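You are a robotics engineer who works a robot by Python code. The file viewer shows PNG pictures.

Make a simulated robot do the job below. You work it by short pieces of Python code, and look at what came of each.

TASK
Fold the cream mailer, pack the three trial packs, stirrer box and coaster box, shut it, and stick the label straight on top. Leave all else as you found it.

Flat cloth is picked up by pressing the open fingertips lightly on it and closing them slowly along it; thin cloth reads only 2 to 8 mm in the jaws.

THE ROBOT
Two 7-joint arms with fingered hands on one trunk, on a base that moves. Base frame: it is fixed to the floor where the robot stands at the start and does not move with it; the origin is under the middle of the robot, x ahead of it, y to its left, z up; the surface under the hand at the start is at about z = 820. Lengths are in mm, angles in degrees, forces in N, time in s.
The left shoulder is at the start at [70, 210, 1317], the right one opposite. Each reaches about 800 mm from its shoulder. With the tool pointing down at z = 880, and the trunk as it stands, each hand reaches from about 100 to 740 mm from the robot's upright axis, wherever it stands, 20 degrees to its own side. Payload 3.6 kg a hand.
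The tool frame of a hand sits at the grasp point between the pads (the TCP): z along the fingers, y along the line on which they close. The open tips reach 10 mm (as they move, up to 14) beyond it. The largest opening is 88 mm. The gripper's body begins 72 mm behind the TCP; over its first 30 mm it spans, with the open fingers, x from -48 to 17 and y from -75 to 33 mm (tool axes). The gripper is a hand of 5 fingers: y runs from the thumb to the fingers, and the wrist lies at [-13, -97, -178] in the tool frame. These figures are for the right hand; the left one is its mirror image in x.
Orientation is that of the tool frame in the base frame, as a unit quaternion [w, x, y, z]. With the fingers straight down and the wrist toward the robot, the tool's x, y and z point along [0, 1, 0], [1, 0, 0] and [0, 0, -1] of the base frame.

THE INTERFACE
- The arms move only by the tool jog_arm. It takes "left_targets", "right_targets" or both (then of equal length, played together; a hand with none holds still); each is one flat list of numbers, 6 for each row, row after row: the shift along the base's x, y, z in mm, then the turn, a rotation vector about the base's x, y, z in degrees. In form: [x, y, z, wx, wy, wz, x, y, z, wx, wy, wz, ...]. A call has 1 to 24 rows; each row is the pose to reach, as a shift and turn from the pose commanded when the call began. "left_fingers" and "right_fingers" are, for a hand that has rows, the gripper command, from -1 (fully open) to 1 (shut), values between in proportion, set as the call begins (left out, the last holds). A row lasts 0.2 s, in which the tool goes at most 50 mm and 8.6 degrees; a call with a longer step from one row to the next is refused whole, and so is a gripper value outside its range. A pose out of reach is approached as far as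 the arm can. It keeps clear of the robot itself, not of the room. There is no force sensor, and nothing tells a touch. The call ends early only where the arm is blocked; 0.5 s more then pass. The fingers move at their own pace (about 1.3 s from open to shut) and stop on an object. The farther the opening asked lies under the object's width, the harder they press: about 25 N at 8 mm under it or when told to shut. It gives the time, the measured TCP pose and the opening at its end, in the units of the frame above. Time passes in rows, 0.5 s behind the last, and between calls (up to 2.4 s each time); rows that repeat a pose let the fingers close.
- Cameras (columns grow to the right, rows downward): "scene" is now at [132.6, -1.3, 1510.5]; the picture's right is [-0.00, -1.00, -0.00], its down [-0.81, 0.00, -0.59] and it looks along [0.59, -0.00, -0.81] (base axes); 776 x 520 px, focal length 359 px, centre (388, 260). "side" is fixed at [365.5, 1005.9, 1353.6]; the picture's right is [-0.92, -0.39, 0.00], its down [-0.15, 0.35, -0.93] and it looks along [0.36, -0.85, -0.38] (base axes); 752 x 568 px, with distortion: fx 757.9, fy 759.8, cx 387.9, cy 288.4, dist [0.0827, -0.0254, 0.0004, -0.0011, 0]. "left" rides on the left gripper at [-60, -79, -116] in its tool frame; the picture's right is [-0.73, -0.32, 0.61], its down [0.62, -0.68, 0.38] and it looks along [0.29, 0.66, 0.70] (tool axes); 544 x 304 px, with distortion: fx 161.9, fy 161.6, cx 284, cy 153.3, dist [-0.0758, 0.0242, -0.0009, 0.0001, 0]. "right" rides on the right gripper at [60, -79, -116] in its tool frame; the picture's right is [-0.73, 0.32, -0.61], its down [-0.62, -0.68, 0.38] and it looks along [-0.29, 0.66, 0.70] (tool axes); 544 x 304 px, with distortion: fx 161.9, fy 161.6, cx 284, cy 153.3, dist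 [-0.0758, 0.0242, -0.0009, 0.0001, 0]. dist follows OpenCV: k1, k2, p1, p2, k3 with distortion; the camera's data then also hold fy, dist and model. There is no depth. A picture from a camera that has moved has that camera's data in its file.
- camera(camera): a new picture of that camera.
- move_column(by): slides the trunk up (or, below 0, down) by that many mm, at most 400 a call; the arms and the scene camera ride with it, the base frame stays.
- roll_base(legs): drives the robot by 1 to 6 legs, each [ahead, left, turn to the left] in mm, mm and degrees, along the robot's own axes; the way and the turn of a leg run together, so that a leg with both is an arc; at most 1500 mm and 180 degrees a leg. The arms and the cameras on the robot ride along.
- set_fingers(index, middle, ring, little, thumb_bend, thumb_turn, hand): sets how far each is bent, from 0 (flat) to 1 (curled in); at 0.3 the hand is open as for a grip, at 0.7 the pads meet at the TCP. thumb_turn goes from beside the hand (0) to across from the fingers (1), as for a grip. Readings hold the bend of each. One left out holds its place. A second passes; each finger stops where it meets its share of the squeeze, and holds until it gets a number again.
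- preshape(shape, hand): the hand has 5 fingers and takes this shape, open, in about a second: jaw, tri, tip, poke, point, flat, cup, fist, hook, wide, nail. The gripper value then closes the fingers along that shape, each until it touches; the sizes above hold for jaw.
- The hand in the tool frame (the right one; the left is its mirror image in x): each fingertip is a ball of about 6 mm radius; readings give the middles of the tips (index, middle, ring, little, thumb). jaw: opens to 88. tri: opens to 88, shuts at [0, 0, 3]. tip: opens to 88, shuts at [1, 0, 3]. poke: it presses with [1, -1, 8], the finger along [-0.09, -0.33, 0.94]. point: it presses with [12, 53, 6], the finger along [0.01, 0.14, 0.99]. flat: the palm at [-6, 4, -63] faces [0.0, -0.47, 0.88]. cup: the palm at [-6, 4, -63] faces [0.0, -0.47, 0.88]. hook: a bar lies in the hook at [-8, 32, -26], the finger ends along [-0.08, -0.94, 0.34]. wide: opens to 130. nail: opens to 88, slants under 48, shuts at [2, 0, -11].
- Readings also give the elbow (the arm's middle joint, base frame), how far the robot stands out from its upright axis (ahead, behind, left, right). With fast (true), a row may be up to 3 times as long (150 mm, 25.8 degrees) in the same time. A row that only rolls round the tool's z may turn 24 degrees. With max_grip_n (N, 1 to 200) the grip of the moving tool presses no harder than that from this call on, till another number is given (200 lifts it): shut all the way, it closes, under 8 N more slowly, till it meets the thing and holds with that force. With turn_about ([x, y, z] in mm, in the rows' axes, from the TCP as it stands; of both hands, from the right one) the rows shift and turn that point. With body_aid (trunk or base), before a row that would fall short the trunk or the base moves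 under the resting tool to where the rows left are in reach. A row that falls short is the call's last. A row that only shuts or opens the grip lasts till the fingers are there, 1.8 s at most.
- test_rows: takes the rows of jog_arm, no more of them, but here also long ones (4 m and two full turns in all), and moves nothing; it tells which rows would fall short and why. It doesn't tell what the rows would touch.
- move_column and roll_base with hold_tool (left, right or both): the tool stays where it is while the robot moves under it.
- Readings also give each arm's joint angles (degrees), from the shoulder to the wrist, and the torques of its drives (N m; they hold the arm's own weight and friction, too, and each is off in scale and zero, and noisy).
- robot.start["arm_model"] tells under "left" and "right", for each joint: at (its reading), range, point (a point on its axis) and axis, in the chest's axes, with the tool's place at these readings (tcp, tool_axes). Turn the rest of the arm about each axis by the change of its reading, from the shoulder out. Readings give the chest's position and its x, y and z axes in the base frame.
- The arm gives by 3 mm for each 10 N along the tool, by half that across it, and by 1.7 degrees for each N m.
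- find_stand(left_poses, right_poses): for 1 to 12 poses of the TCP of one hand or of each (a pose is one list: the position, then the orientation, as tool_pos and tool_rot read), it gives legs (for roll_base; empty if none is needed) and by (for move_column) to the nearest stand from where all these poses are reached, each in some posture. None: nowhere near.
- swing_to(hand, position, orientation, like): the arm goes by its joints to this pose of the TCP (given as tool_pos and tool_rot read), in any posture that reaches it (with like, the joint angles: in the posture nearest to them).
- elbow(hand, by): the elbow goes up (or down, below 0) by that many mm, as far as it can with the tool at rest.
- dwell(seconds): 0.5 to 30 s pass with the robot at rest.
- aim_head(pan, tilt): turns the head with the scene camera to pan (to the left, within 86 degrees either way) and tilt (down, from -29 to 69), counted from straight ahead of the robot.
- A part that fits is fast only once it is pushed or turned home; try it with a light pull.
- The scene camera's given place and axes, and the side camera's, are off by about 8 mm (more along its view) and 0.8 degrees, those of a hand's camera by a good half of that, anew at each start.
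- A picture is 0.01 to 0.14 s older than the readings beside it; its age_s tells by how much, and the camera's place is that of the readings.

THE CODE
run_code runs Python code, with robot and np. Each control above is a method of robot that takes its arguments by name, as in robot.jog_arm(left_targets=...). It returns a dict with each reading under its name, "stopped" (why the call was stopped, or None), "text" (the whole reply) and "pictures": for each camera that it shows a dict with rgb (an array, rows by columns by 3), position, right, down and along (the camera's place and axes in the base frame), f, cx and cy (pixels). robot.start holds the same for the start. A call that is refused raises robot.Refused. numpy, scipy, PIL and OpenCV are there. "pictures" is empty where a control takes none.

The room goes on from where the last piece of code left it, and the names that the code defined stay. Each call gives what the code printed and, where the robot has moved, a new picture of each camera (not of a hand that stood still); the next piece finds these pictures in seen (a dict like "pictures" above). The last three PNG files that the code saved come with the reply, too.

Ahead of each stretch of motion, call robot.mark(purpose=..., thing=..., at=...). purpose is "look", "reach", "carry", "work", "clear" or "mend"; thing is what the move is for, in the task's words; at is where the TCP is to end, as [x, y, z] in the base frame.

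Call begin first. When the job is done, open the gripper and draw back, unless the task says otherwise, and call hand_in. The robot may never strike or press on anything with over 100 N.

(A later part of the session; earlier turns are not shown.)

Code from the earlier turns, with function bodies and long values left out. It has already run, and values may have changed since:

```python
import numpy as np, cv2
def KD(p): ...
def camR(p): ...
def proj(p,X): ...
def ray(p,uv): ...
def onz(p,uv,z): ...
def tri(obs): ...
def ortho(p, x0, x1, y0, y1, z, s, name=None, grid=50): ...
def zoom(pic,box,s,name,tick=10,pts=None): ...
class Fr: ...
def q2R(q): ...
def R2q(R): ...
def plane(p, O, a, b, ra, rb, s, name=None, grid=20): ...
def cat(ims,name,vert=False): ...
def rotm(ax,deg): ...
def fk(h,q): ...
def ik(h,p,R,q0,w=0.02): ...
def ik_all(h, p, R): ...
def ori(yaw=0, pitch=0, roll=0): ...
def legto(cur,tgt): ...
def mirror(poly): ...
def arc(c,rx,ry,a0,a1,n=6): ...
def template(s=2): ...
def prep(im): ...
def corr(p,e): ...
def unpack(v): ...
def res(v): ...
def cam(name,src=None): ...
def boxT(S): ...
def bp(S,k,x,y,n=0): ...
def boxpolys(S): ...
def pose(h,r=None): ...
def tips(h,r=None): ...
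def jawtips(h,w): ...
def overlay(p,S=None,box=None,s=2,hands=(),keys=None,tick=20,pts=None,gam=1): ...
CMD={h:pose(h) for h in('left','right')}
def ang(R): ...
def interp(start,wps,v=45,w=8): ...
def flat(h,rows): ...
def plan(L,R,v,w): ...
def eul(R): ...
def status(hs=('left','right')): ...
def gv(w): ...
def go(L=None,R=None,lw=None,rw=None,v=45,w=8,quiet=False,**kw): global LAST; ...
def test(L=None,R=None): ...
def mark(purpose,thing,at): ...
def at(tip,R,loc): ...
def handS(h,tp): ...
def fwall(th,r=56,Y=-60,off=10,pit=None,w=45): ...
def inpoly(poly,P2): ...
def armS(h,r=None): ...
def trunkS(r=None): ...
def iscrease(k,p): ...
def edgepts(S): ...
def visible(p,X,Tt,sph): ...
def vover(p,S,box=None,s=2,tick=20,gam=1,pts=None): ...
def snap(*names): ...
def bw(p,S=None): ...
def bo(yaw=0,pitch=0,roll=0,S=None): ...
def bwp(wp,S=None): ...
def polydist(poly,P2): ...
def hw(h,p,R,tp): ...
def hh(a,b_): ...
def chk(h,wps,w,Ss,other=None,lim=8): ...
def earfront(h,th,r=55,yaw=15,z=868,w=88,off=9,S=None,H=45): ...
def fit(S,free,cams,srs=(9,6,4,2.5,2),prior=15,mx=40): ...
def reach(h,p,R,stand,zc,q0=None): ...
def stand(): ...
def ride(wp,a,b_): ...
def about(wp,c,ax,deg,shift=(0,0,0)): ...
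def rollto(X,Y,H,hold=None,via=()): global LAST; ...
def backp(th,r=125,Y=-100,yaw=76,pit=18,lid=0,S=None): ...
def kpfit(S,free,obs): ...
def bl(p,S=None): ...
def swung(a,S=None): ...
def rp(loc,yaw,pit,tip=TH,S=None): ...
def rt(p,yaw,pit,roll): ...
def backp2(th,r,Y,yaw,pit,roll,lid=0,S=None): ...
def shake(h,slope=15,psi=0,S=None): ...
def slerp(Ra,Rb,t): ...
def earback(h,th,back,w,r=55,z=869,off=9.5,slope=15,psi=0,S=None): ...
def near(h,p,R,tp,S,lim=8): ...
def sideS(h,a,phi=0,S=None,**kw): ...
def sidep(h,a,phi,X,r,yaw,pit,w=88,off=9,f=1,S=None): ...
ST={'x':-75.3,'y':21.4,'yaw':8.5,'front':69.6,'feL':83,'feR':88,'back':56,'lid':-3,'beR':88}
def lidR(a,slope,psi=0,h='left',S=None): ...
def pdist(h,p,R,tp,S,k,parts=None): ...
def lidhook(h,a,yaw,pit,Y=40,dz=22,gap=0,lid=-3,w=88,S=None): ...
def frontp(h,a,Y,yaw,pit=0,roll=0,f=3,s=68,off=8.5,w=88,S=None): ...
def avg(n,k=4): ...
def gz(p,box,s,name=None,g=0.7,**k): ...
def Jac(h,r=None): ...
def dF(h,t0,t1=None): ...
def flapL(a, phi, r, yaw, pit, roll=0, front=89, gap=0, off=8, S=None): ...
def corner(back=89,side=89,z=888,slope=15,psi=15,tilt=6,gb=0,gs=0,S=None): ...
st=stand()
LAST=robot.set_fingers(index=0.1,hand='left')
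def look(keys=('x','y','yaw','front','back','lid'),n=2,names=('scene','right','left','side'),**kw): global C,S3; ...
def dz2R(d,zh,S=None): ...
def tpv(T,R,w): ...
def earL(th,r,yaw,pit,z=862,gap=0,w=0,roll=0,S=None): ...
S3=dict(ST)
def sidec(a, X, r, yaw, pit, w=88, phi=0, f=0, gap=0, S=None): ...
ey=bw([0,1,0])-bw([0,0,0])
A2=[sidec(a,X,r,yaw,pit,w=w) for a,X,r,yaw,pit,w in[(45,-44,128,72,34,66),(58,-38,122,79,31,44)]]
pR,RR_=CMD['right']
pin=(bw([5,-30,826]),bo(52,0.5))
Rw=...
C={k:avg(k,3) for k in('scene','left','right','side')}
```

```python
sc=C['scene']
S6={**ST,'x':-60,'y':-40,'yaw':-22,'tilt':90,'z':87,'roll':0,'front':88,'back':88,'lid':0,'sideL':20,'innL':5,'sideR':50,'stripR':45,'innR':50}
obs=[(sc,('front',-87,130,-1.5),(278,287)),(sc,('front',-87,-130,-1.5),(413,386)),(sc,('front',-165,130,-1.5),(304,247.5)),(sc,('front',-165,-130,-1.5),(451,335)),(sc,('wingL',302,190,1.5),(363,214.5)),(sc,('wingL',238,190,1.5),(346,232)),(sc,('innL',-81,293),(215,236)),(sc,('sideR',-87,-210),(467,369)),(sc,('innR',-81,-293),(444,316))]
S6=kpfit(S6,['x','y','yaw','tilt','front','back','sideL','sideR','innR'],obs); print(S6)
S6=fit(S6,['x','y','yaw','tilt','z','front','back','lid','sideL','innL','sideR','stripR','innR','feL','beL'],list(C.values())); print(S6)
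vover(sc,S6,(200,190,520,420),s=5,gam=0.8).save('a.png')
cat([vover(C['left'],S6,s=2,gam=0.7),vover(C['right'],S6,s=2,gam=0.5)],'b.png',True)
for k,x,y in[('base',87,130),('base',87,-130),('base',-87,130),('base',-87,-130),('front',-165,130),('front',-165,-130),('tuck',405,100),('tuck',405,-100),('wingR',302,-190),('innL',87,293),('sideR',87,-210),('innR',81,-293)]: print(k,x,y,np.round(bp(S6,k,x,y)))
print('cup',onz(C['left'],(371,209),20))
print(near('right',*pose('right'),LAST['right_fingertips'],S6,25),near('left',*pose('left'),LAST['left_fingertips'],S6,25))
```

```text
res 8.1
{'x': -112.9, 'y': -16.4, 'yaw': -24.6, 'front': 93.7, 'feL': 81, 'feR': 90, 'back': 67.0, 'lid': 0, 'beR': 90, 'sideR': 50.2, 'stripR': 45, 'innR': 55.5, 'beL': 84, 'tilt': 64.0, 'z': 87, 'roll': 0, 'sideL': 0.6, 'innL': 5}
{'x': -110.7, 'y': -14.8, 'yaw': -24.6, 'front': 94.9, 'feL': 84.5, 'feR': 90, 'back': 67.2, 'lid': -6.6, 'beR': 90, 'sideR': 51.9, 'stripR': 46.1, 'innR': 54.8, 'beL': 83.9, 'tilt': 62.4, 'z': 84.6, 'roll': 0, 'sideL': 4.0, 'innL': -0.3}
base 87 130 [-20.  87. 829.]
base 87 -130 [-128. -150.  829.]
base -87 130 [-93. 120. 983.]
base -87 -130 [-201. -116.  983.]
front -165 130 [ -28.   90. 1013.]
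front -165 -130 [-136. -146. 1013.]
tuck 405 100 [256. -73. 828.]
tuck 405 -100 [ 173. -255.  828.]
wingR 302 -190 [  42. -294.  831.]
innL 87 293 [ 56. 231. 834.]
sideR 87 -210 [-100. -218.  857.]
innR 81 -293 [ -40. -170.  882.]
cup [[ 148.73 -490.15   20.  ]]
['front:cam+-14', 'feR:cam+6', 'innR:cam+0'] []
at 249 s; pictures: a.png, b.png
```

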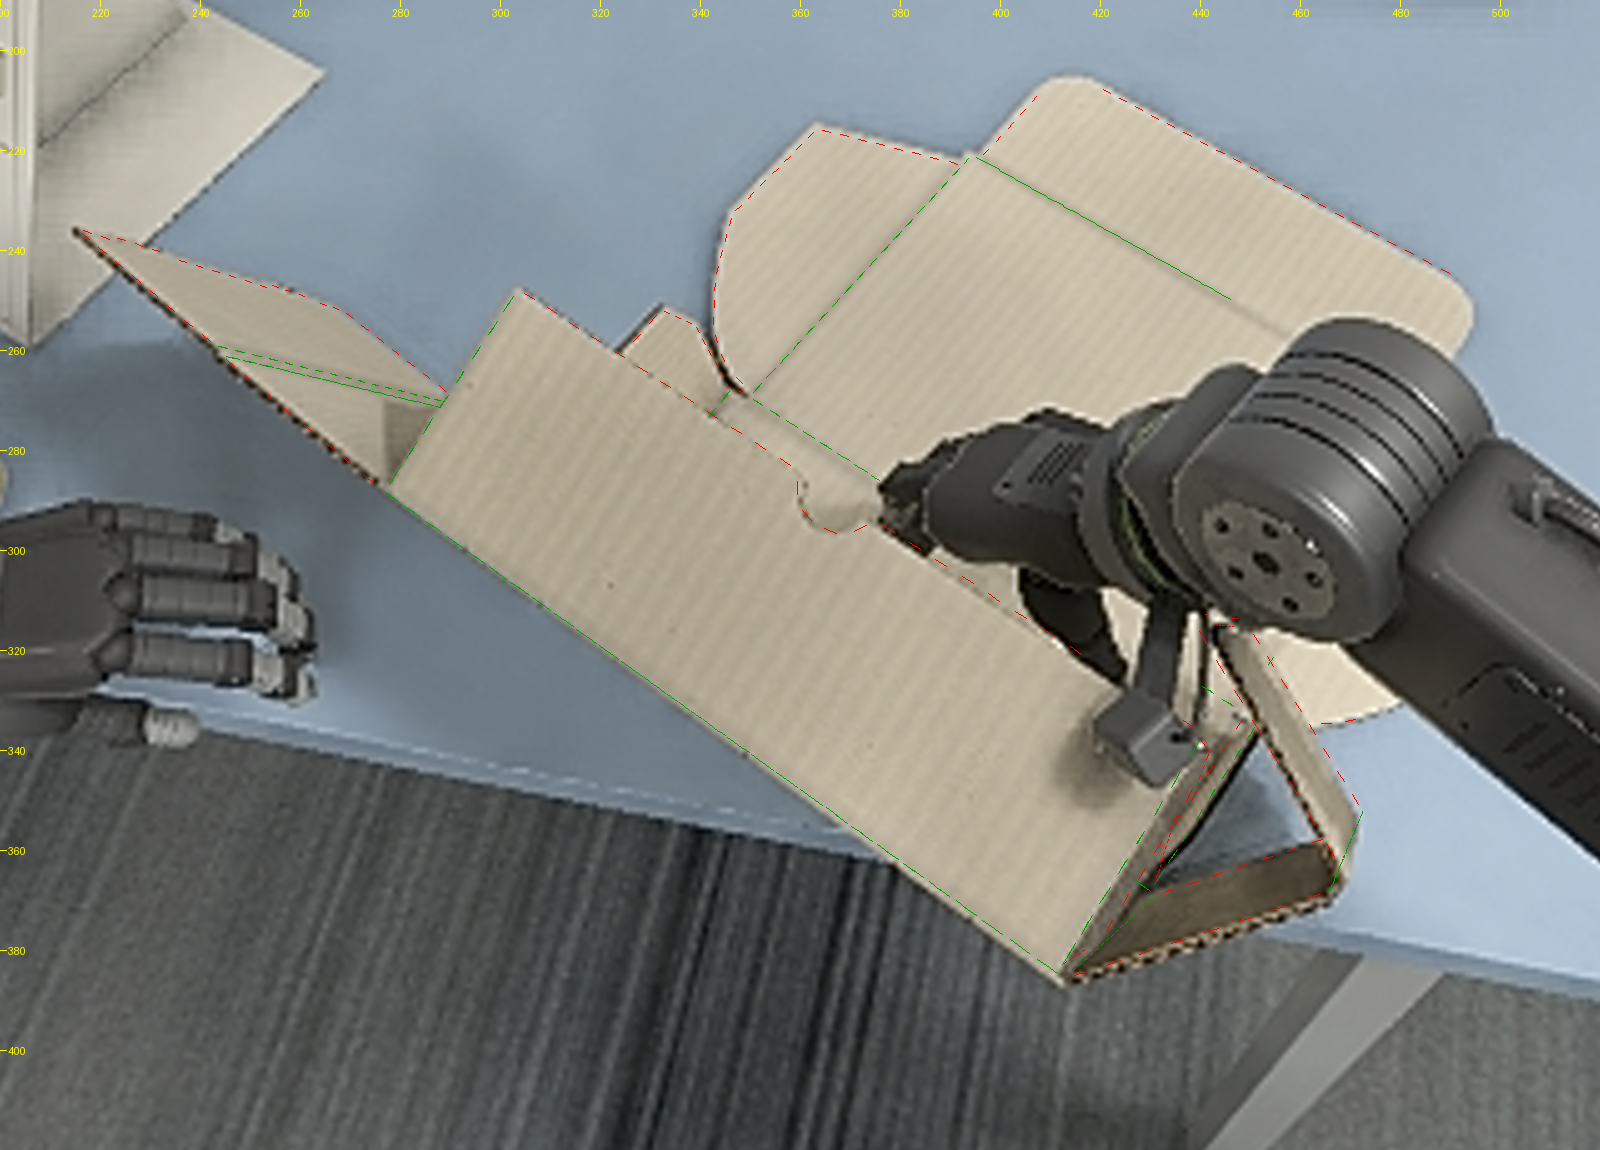

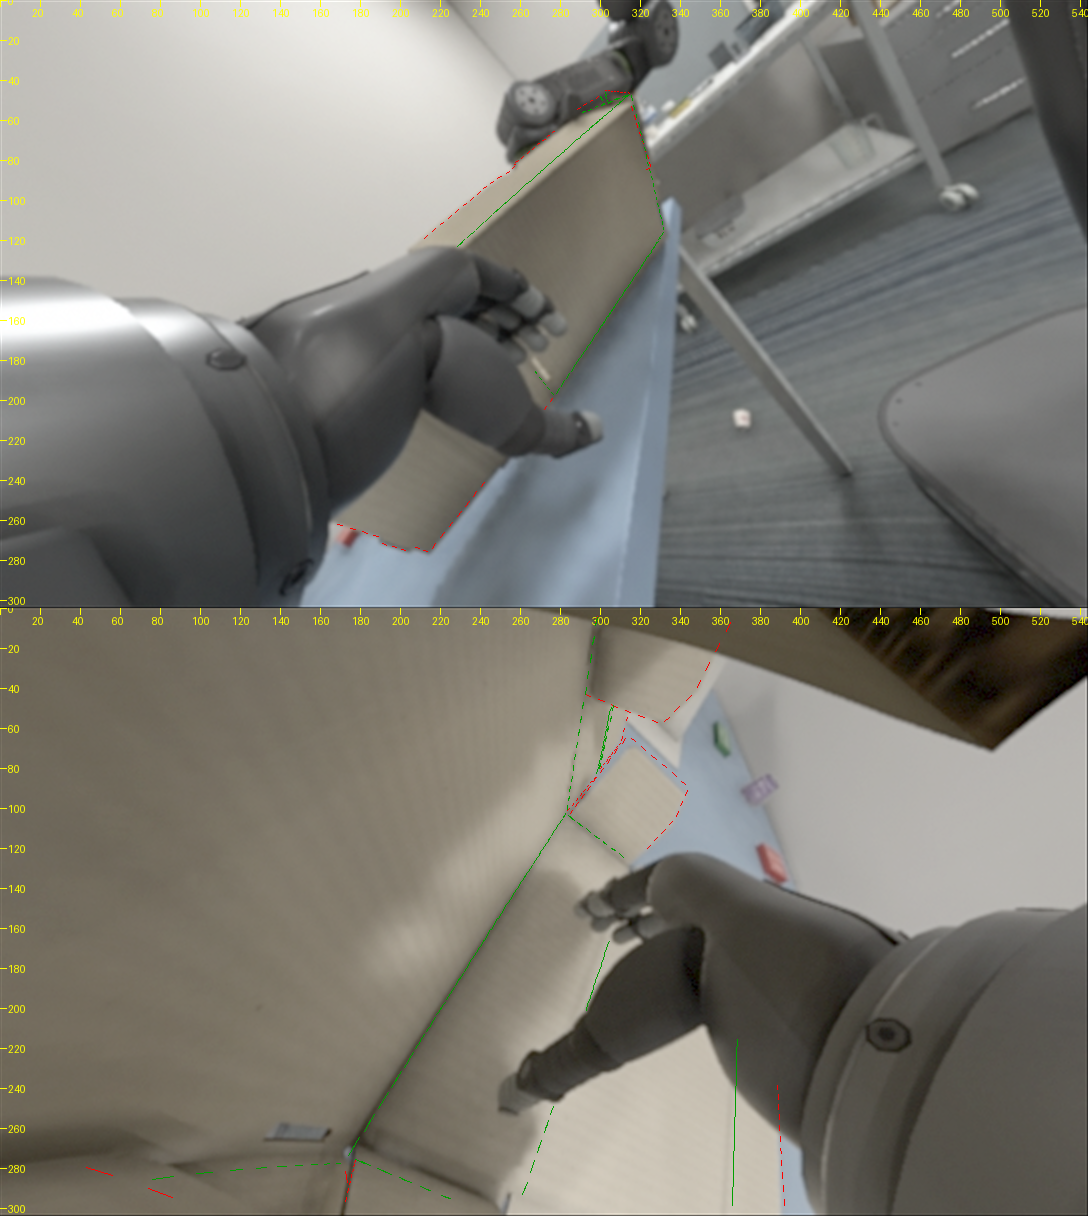

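```python
pR,RR_=CMD['right']; print(np.round(pR))
Rw=[(pR+[6,0,22],RR_,22),(pR+[30,-8,90],ori(55,4)),(pR+[25,-10,175],ori(35,14))]
chk('right',interp(CMD['right'],Rw),88,{**S6,'tilt':72,'back':77,'x':-98,'y':-20,'z':86},lim=10)
for wp in Rw: print(reach('right',*wp,st,1316,LAST['right_joint angles']))
mark('mend','cream mailer: lift the hand off it',Rw[-1][0]); go(R=Rw)
C={k:avg(k,2) for k in('scene','left','right','side')}
gz(C['scene'],(200,170,540,420),4,'a.png',g=0.8,tick=10)
```

```text
[-53. -79. 880.]
0 [-50 -79 891] ['front:flange-2', 'innR:flange--3'] | hands index/middle 196
1 [-47 -79 902] ['front:palm+8', 'innR:flange+2'] | hands index/middle 197
2 [-35 -83 936] [] | hands index/middle 211
3 [-23 -87 970] [] | hands index/ring 228
4 [-25 -88 998] [] | hands index/ring 239
5 [ -27  -88 1026] [] | hands index/ring 253
6 [ -28  -89 1055] [] | hands index/ring 269
Traceback (most recent call last):
  File "code116", line 4, in <module>
    for wp in Rw: print(reach('right',*wp,st,1316,LAST['right_joint angles']))
                        ~~~~~^^^^^^^^^^^^^^^^^^^^^^^^^^^^^^^^^^^^^^^^^^^^^^^^
TypeError: reach() takes from 5 to 6 positional arguments but 7 were given
at 249 s; pictures: none, as the robot has not moved
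```

```python
Rw=[(pR+[10,0,22],RR_,22),(pR+[38,-8,90],ori(55,4)),(pR+[30,-10,175],ori(35,14))]
for wp in Rw: print(reach('right',*wp[:2],st,1316,LAST['right_joint angles']))
mark('mend','cream mailer: lift the hand off it',Rw[-1][0]); go(R=Rw)
C={k:avg(k,2) for k in('scene','left','right','side')}
gz(C['scene'],(200,170,540,420),4,'a.png',g=0.8,tick=10)
```

```text
(np.float64(27.492840047601007), [31, 45, -65, 114, 40, -54, 19])
(np.float64(18.722234102436758), [35, 51, -65, 125, 30, -56, 36])
(np.float64(2.3005585022372657), [70, 54, -98, 142, 13, -74, 83])
right p [ -25.2  -90.7 1054.8] ypr [34.2 15.9 -1.5] err [-2.  -1.6  0.1] [-0.2 -2.4 -0.8] w 87.0 q [20, 43, -48, 143, 6, -81, 49]
at 252 s; pictures: scene, right, side, a.png
```

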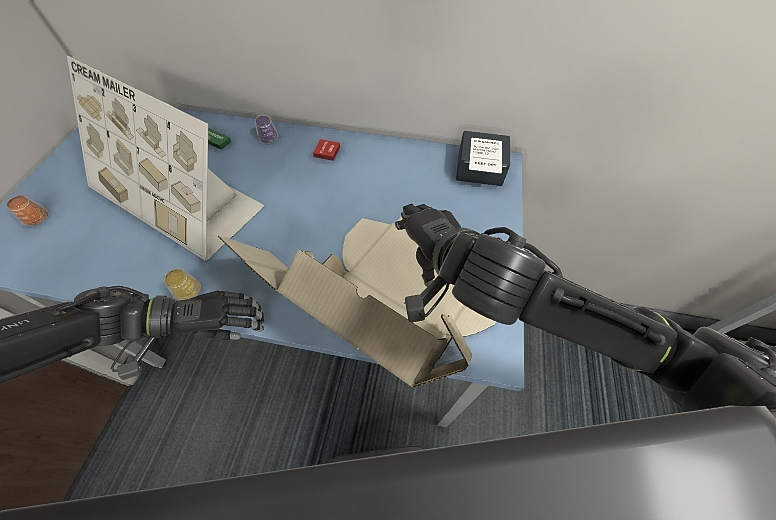

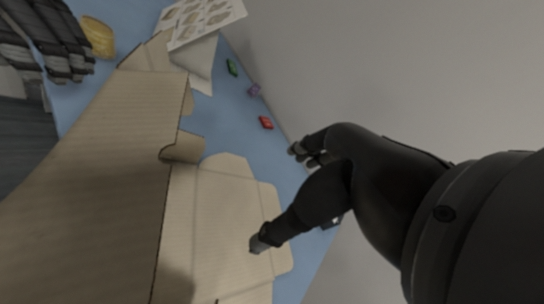

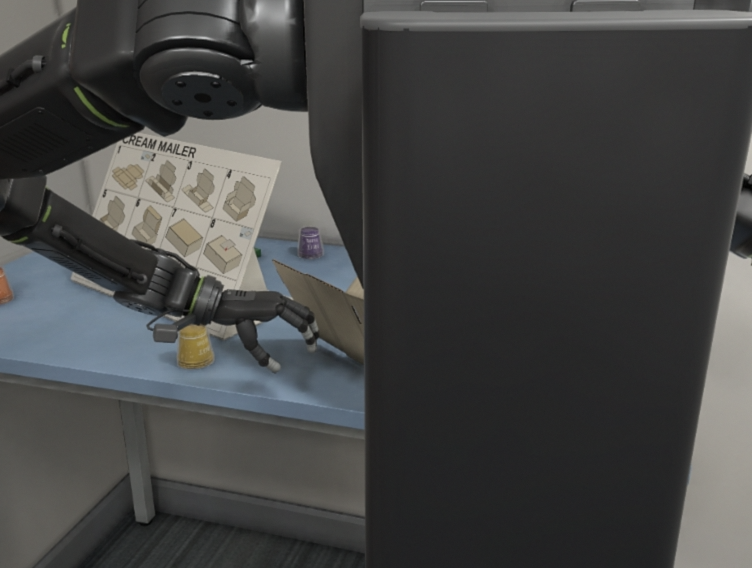

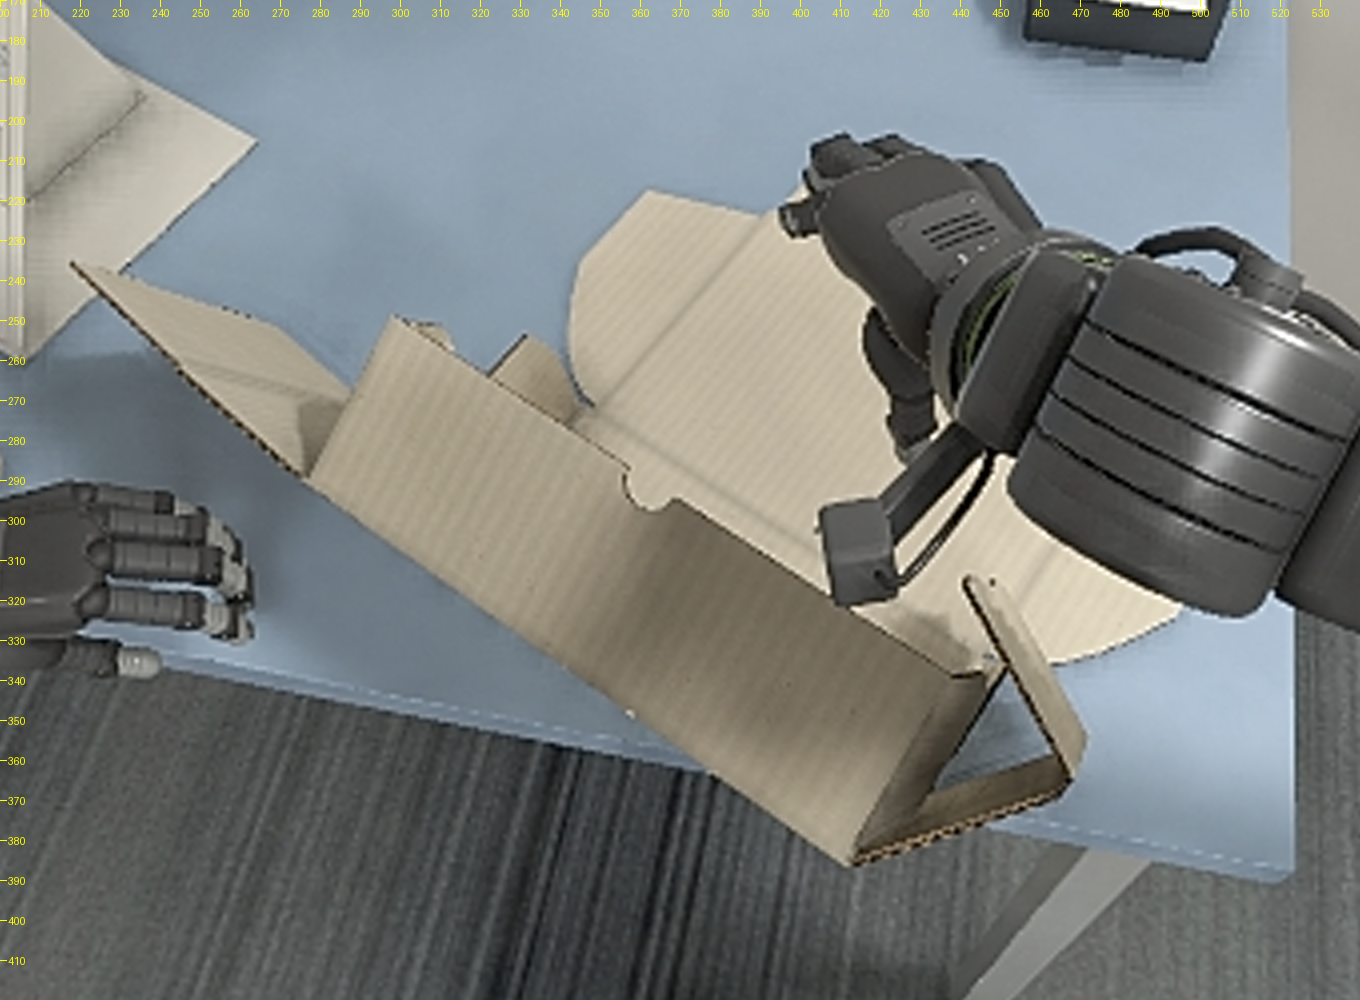

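```python
S6=fit({**S6,'front':83},['x','y','yaw','tilt','z','front','back','lid','sideL','innL','sideR','stripR','innR','feL','beL'],list(C.values())); print(S6)
vover(C['scene'],S6,(200,190,520,420),s=4,gam=0.8).save('a.png')
for k,x,y in[('base',87,130),('base',87,-130),('base',-87,0),('front',-165,0),('tuck',405,0),('innR',81,-293),('innR',-81,-293)]: print(k,x,y,np.round(bp(S6,k,x,y)))
def onback(cx,cy,yaw,t,back=None,S=None,**kw):
    # state with the middle of the back crease at (cx,cy) on the table and the base tilted by t
    u=np.radians(yaw); c=87*np.cos(np.radians(t))
    return {**(S or S6),'x':cx-c*np.cos(u),'y':cy-c*np.sin(u),'z':87*np.sin(np.radians(t))+1,'yaw':yaw,'tilt':t,'back':t if back is None else back,**kw}
def span(h,S,Y,dp=0,dy=0,deep=12):
    Rk,t=boxT(S)['front']; m=bp(S,'front',-126,Y,deep-3); d=-Rk[:,0]; pit=np.degrees(np.arcsin(d[2]))
    return m,ori(S['yaw']+dy,pit+dp)
cr=bp(S6,'base',87,0); print(cr)
for h,Y in(('right',-40),('left',40)):
  for s in[st,(-520,-60,10),(-540,0,0),(-540,60,-10)]:
    o=[]
    for Q in[S6,onback(50,-20,9,70,front=83),onback(50,-20,9,45,60,front=83),onback(50,-20,9,25,55,front=83)]:
        p,R=span(h,Q,Y,dp=-12); o.append((round(reach(h,p,R,s,1316)[0]),round(reach(h,p,R,s,1400)[0])))
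    print(h,np.round(s),o)
```

```text
{'x': -109.0, 'y': -16.2, 'yaw': -24.0, 'front': 83.0, 'feL': 80.3, 'feR': 90, 'back': 67.2, 'lid': -6.0, 'beR': 90, 'sideR': 51.8, 'stripR': 43.3, 'innR': 57.4, 'beL': 83.0, 'tilt': 62.4, 'z': 77.7, 'roll': 0, 'sideL': 6.6, 'innL': -0.2}
base 87 130 [-19.  86. 822.]
base 87 -130 [-125. -151.  822.]
base -87 0 [-146.    0.  976.]
front -165 0 [ -87.  -26. 1021.]
tuck 405 0 [ 218. -162.  824.]
innR 81 -293 [ -37. -171.  875.]
innR -81 -293 [-106. -141. 1019.]
[-72.18 -32.59 822.1 ]
right [-448. -120.   18.] [(0, 4), (7, 18), (22, 31), (27, 22)]
right [-520  -60   10] [(4, 10), (9, 22), (27, 40), (37, 31)]
right [-540    0    0] [(9, 15), (19, 27), (32, 44), (41, 36)]
right [-540   60  -10] [(13, 20), (27, 35), (36, 44), (46, 39)]
left [-448. -120.   18.] [(11, 25), (8, 20), (27, 37), (35, 29)]
left [-520  -60   10] [(19, 32), (8, 18), (27, 29), (28, 22)]
left [-540    0    0] [(19, 32), (7, 16), (22, 24), (22, 17)]
left [-540   60  -10] [(18, 31), (5, 14), (18, 19), (16, 11)]
at 252 s; pictures: a.png
```

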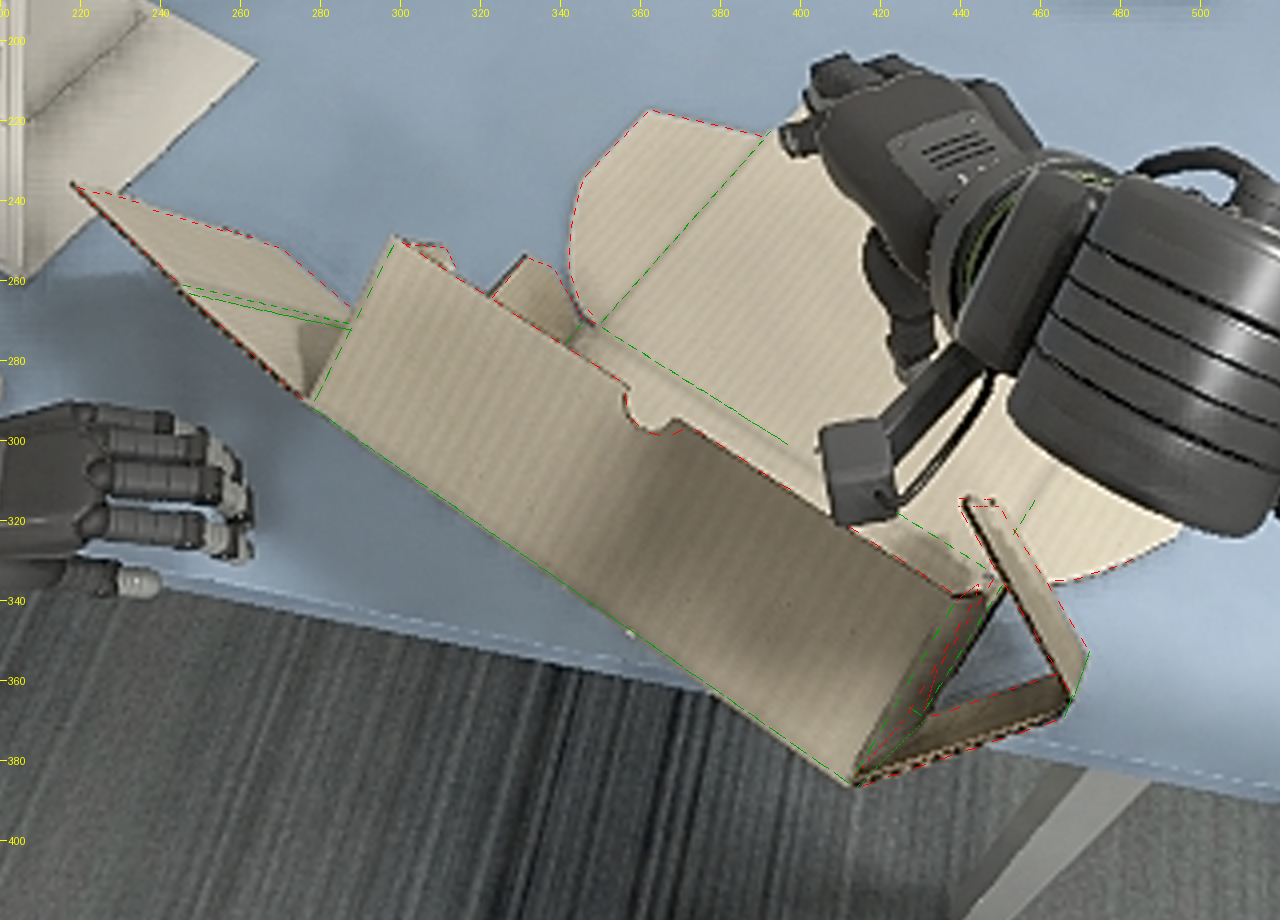

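```python
cr=bp(S6,'base',87,0); YB=S6['yaw']; Fb={'x':cr[0],'y':cr[1],'yaw':YB}
pinb=(bw([140,-25,825],Fb),ori(YB+68,0.5))
Rw=[(bw([120,-30,960],Fb),ori(YB+64,6)),(bw([140,-25,870],Fb),pinb[1]),(*pinb,15)]
chk('right',interp(CMD['right'],Rw),88,S6,lim=20); print(reach('right',*pinb,st,1316))
SB=onback(cr[0],cr[1],YB,70,lid=0)
def sideback(a,u,r,yaw,pit,gap=0,w=0,S=None):
    Q={**(S or SB),'sideL':a}; R=ori(YB+yaw,pit); tp=jawtips('left',w); n=boxT(Q)['sideL'][0][:,2]; c=bp(Q,'sideL',87-u,132.5+r); mid=tp[:2].mean(0)
    for d in np.arange(70,-10,-0.5):
        p=at(c-n*d,R,mid)
        if min(pdist('left',p,R,tp,Q,k) for k in('sideL','innL'))<=gap: return p,R
KS=[(8,55,100,-20,48),(28,55,96,-25,44),(50,55,92,-32,38),(72,55,88,-42,30),(94,55,85,-50,24)]
LW=[sideback(*k,w=44) for k in KS]; l0=sideback(6,55,100,-20,48,gap=10,w=44,S=S6)
chk('left',interp(CMD['left'],[l0]),44,S6,other=(*pinb,jawtips('right',88)),lim=15)
chk('left',LW,44,[{**SB,'sideL':k[0]} for k in KS],other=(*pinb,jawtips('right',88)),lim=15)
q=LAST['left_joint angles']
for wp in [l0]+LW:
    m,q=reach('left',*wp,st,1316,q); print(round(m),q)
test(L=[l0]+LW); test(R=Rw)
```

```text
0 [  -7  -96 1023] [] | hands index/ring 272
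1 [   9 -102  992] [] | hands index/ring 275
2 [  25 -109  960] [] | hands index/ring 283
3 [  32 -110  930] [] | hands cam/index 282
4 [  39 -111  900] ['innR:cam-20'] | hands cam/index 278
5 [  46 -112  870] ['innR:cam-19'] | hands cam/index 275
6 [  46 -112  855] ['lid:thumb+17', 'innR:cam+17'] | hands cam/index 272
7 [  46 -112  840] ['lid:thumb+2', 'innR:cam+17', 'table:middle 11'] | hands cam/index 271
8 [  46 -112  825] ['lid:ring--6', 'innR:cam+17', 'table:middle -4'] | hands cam/index 270
(np.float64(39.764049269827574), [27, 41, -63, 95, 22, -41, 35])
0 [-114  186  886] [] | hands index/cam 274
1 [-85 194 873] [] | hands index/index 275
2 [-56 202 859] ['table:thumb 11'] | hands index/index 268
3 [-27 210 846] ['innL:ring-11', 'yellow:flange 22', 'table:thumb -3'] | hands index/index 267
0 [ -8 200 856] ['sideL:index-12', 'stripL:index-7', 'innL:ring--0', 'yellow:flange 23', 'table:thumb 7'] | hands index/index 252
1 [ 17 179 869] ['sideL:index-7', 'stripL:index-2', 'innL:index--0'] | hands index/index 224
2 [ 31 153 881] ['sideL:index-5', 'stripL:index-1', 'innL:index--0'] | hands index/index 196
3 [ 37 125 890] ['sideL:index-4', 'stripL:index-0', 'innL:index--0'] | hands index/index 166
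4 [ 32  96 895] ['feL:index-1', 'beL:index+-4', 'sideL:index-3', 'stripL:index-0', 'innL:index--0'] | hands index/index 139
21 [29, 37, -63, 47, -5, 60, 45]
24 [31, 36, -63, 48, -7, 57, 47]
27 [37, 34, -67, 49, -12, 54, 53]
29 [43, 32, -73, 51, -20, 52, 62]
27 [51, 29, -81, 51, -30, 54, 70]
27 [56, 27, -86, 54, -37, 54, 77]
every row is in reach
left fingertips at the last pose, as now bent (base frame): [[736.0, 47.0, 904.0], [741.0, 34.0, 904.0], [748.0, 22.0, 907.0], [755.0, 12.0, 917.0], [785.0, 62.0, 882.0]]
every row is in reach
right fingertips at the last pose, as now bent (base frame): [[593.0, -10.0, 824.0], [585.0, -22.0, 825.0], [577.0, -33.0, 828.0], [565.0, -39.0, 844.0], [514.0, 49.0, 823.0]]
at 252 s; pictures: scene, side
```

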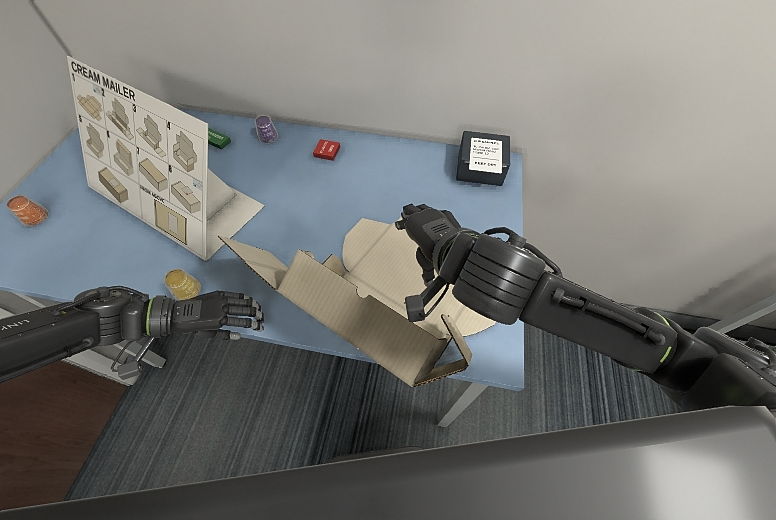

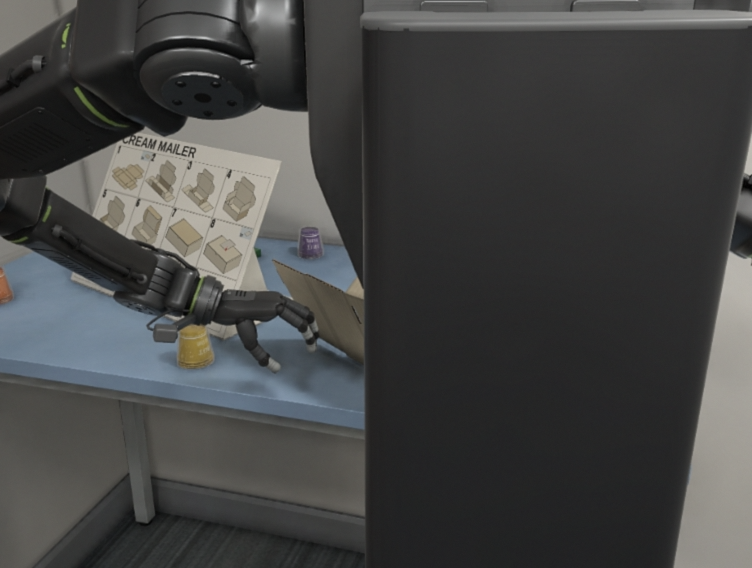

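```python
pinb=(bw([185,0,825],Fb),ori(YB+75,0.5))
Rw=[(bw([160,-10,950],Fb),ori(YB+68,6)),(bw([185,0,865],Fb),pinb[1]),(*pinb,15)]
KS=[(8,72,98,-10,46),(28,70,94,-20,42),(50,66,90,-30,36),(72,62,86,-42,30),(92,58,82,-50,24)]
SB=onback(cr[0],cr[1],YB,72,lid=0)
LW=[sideback(*k,w=44) for k in KS]; l0=sideback(6,76,98,-10,46,gap=10,w=44,S=S6)
oth=(*pinb,jawtips('right',88))
chk('right',[pinb],88,onback(cr[0],cr[1],YB,88,lid=0),lim=25)
chk('left',[l0]+LW,44,[S6]+[{**SB,'sideL':k[0]} for k in KS],other=oth,lim=15)
mark('reach','cream mailer: pin the lid, left side',l0[0]); go(R=Rw,L=[(*l0,20)])
mark('work','cream mailer: crease the left side',LW[-1][0]); go(L=LW[:3],v=16)
S3=dict(SB); look(('x','y','yaw','tilt','z','front','back','sideL','innL','feL','beL'),sideL=48)
vover(C['scene'],S3,(200,190,520,420),s=4,gam=0.8).save('a.png')
cat([vover(C['left'],S3,s=2,gam=0.7),vover(C['right'],S3,s=2,gam=0.6)],'b.png',True)
```

```text
0 [  97 -108  825] ['lid:middle--7', 'tuck:little+16', 'table:middle -4'] | hands cam/middle 295
0 [-39 209 866] ['stripL:index-13', 'innL:middle-11'] | hands index/index 283
1 [-13 196 874] ['sideL:index-8', 'stripL:index-3', 'innL:middle--0'] | hands index/index 260
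2 [ 11 178 883] ['sideL:index-5', 'stripL:index-1', 'innL:index--0'] | hands index/index 233
3 [ 28 153 890] ['sideL:index-4', 'stripL:index-0', 'innL:index--0'] | hands index/index 203
4 [ 35 125 894] ['sideL:index-2', 'stripL:index--0', 'innL:index--0'] | hands middle/index 174
5 [ 32  99 894] ['feL:index--1', 'beL:index+-7', 'sideL:index-1', 'stripL:index--1', 'innL:index--0'] | hands ring/index 149
left p [-41.1 208.9 866.9] ypr [-34.   46.   -0.1] err [-2.6  0.3  1.3] [-0.1  0.   0. ] w 43.4 q [27, 48, -71, 69, 17, 41, 31]
right p [  94.6 -109.4  830.9] ypr [50.8  2.3 -1.5] err [-2.2 -1.6  5.9] [ 0.4 -2.3 -0.1] w 87.2 q [30, 37, -59, 84, 37, -36, 11]
left p [ 26.8 155.6 891.6] ypr [-53.8  36.    0.1] err [-0.8  2.4  1.7] [ 0.  -0.1  0.2] w 43.2 q [52, 38, -92, 59, -1, 44, 54]
unsure innL -49.8
unsure feL 278.6
unsure beL 22.9
{'x': -101.2, 'y': -16.0, 'yaw': -24.7, 'front': 93.0, 'feL': 80.3, 'feR': 90, 'back': 70.4, 'lid': 0, 'beR': 90, 'sideR': 51.8, 'stripR': 43.3, 'innR': 57.4, 'beL': 83.0, 'tilt': 69.8, 'z': 82.7, 'roll': 0, 'sideL': 79.6, 'innL': -0.2}
at 257 s; pictures: scene, right, left, side, a.png, b.png
```

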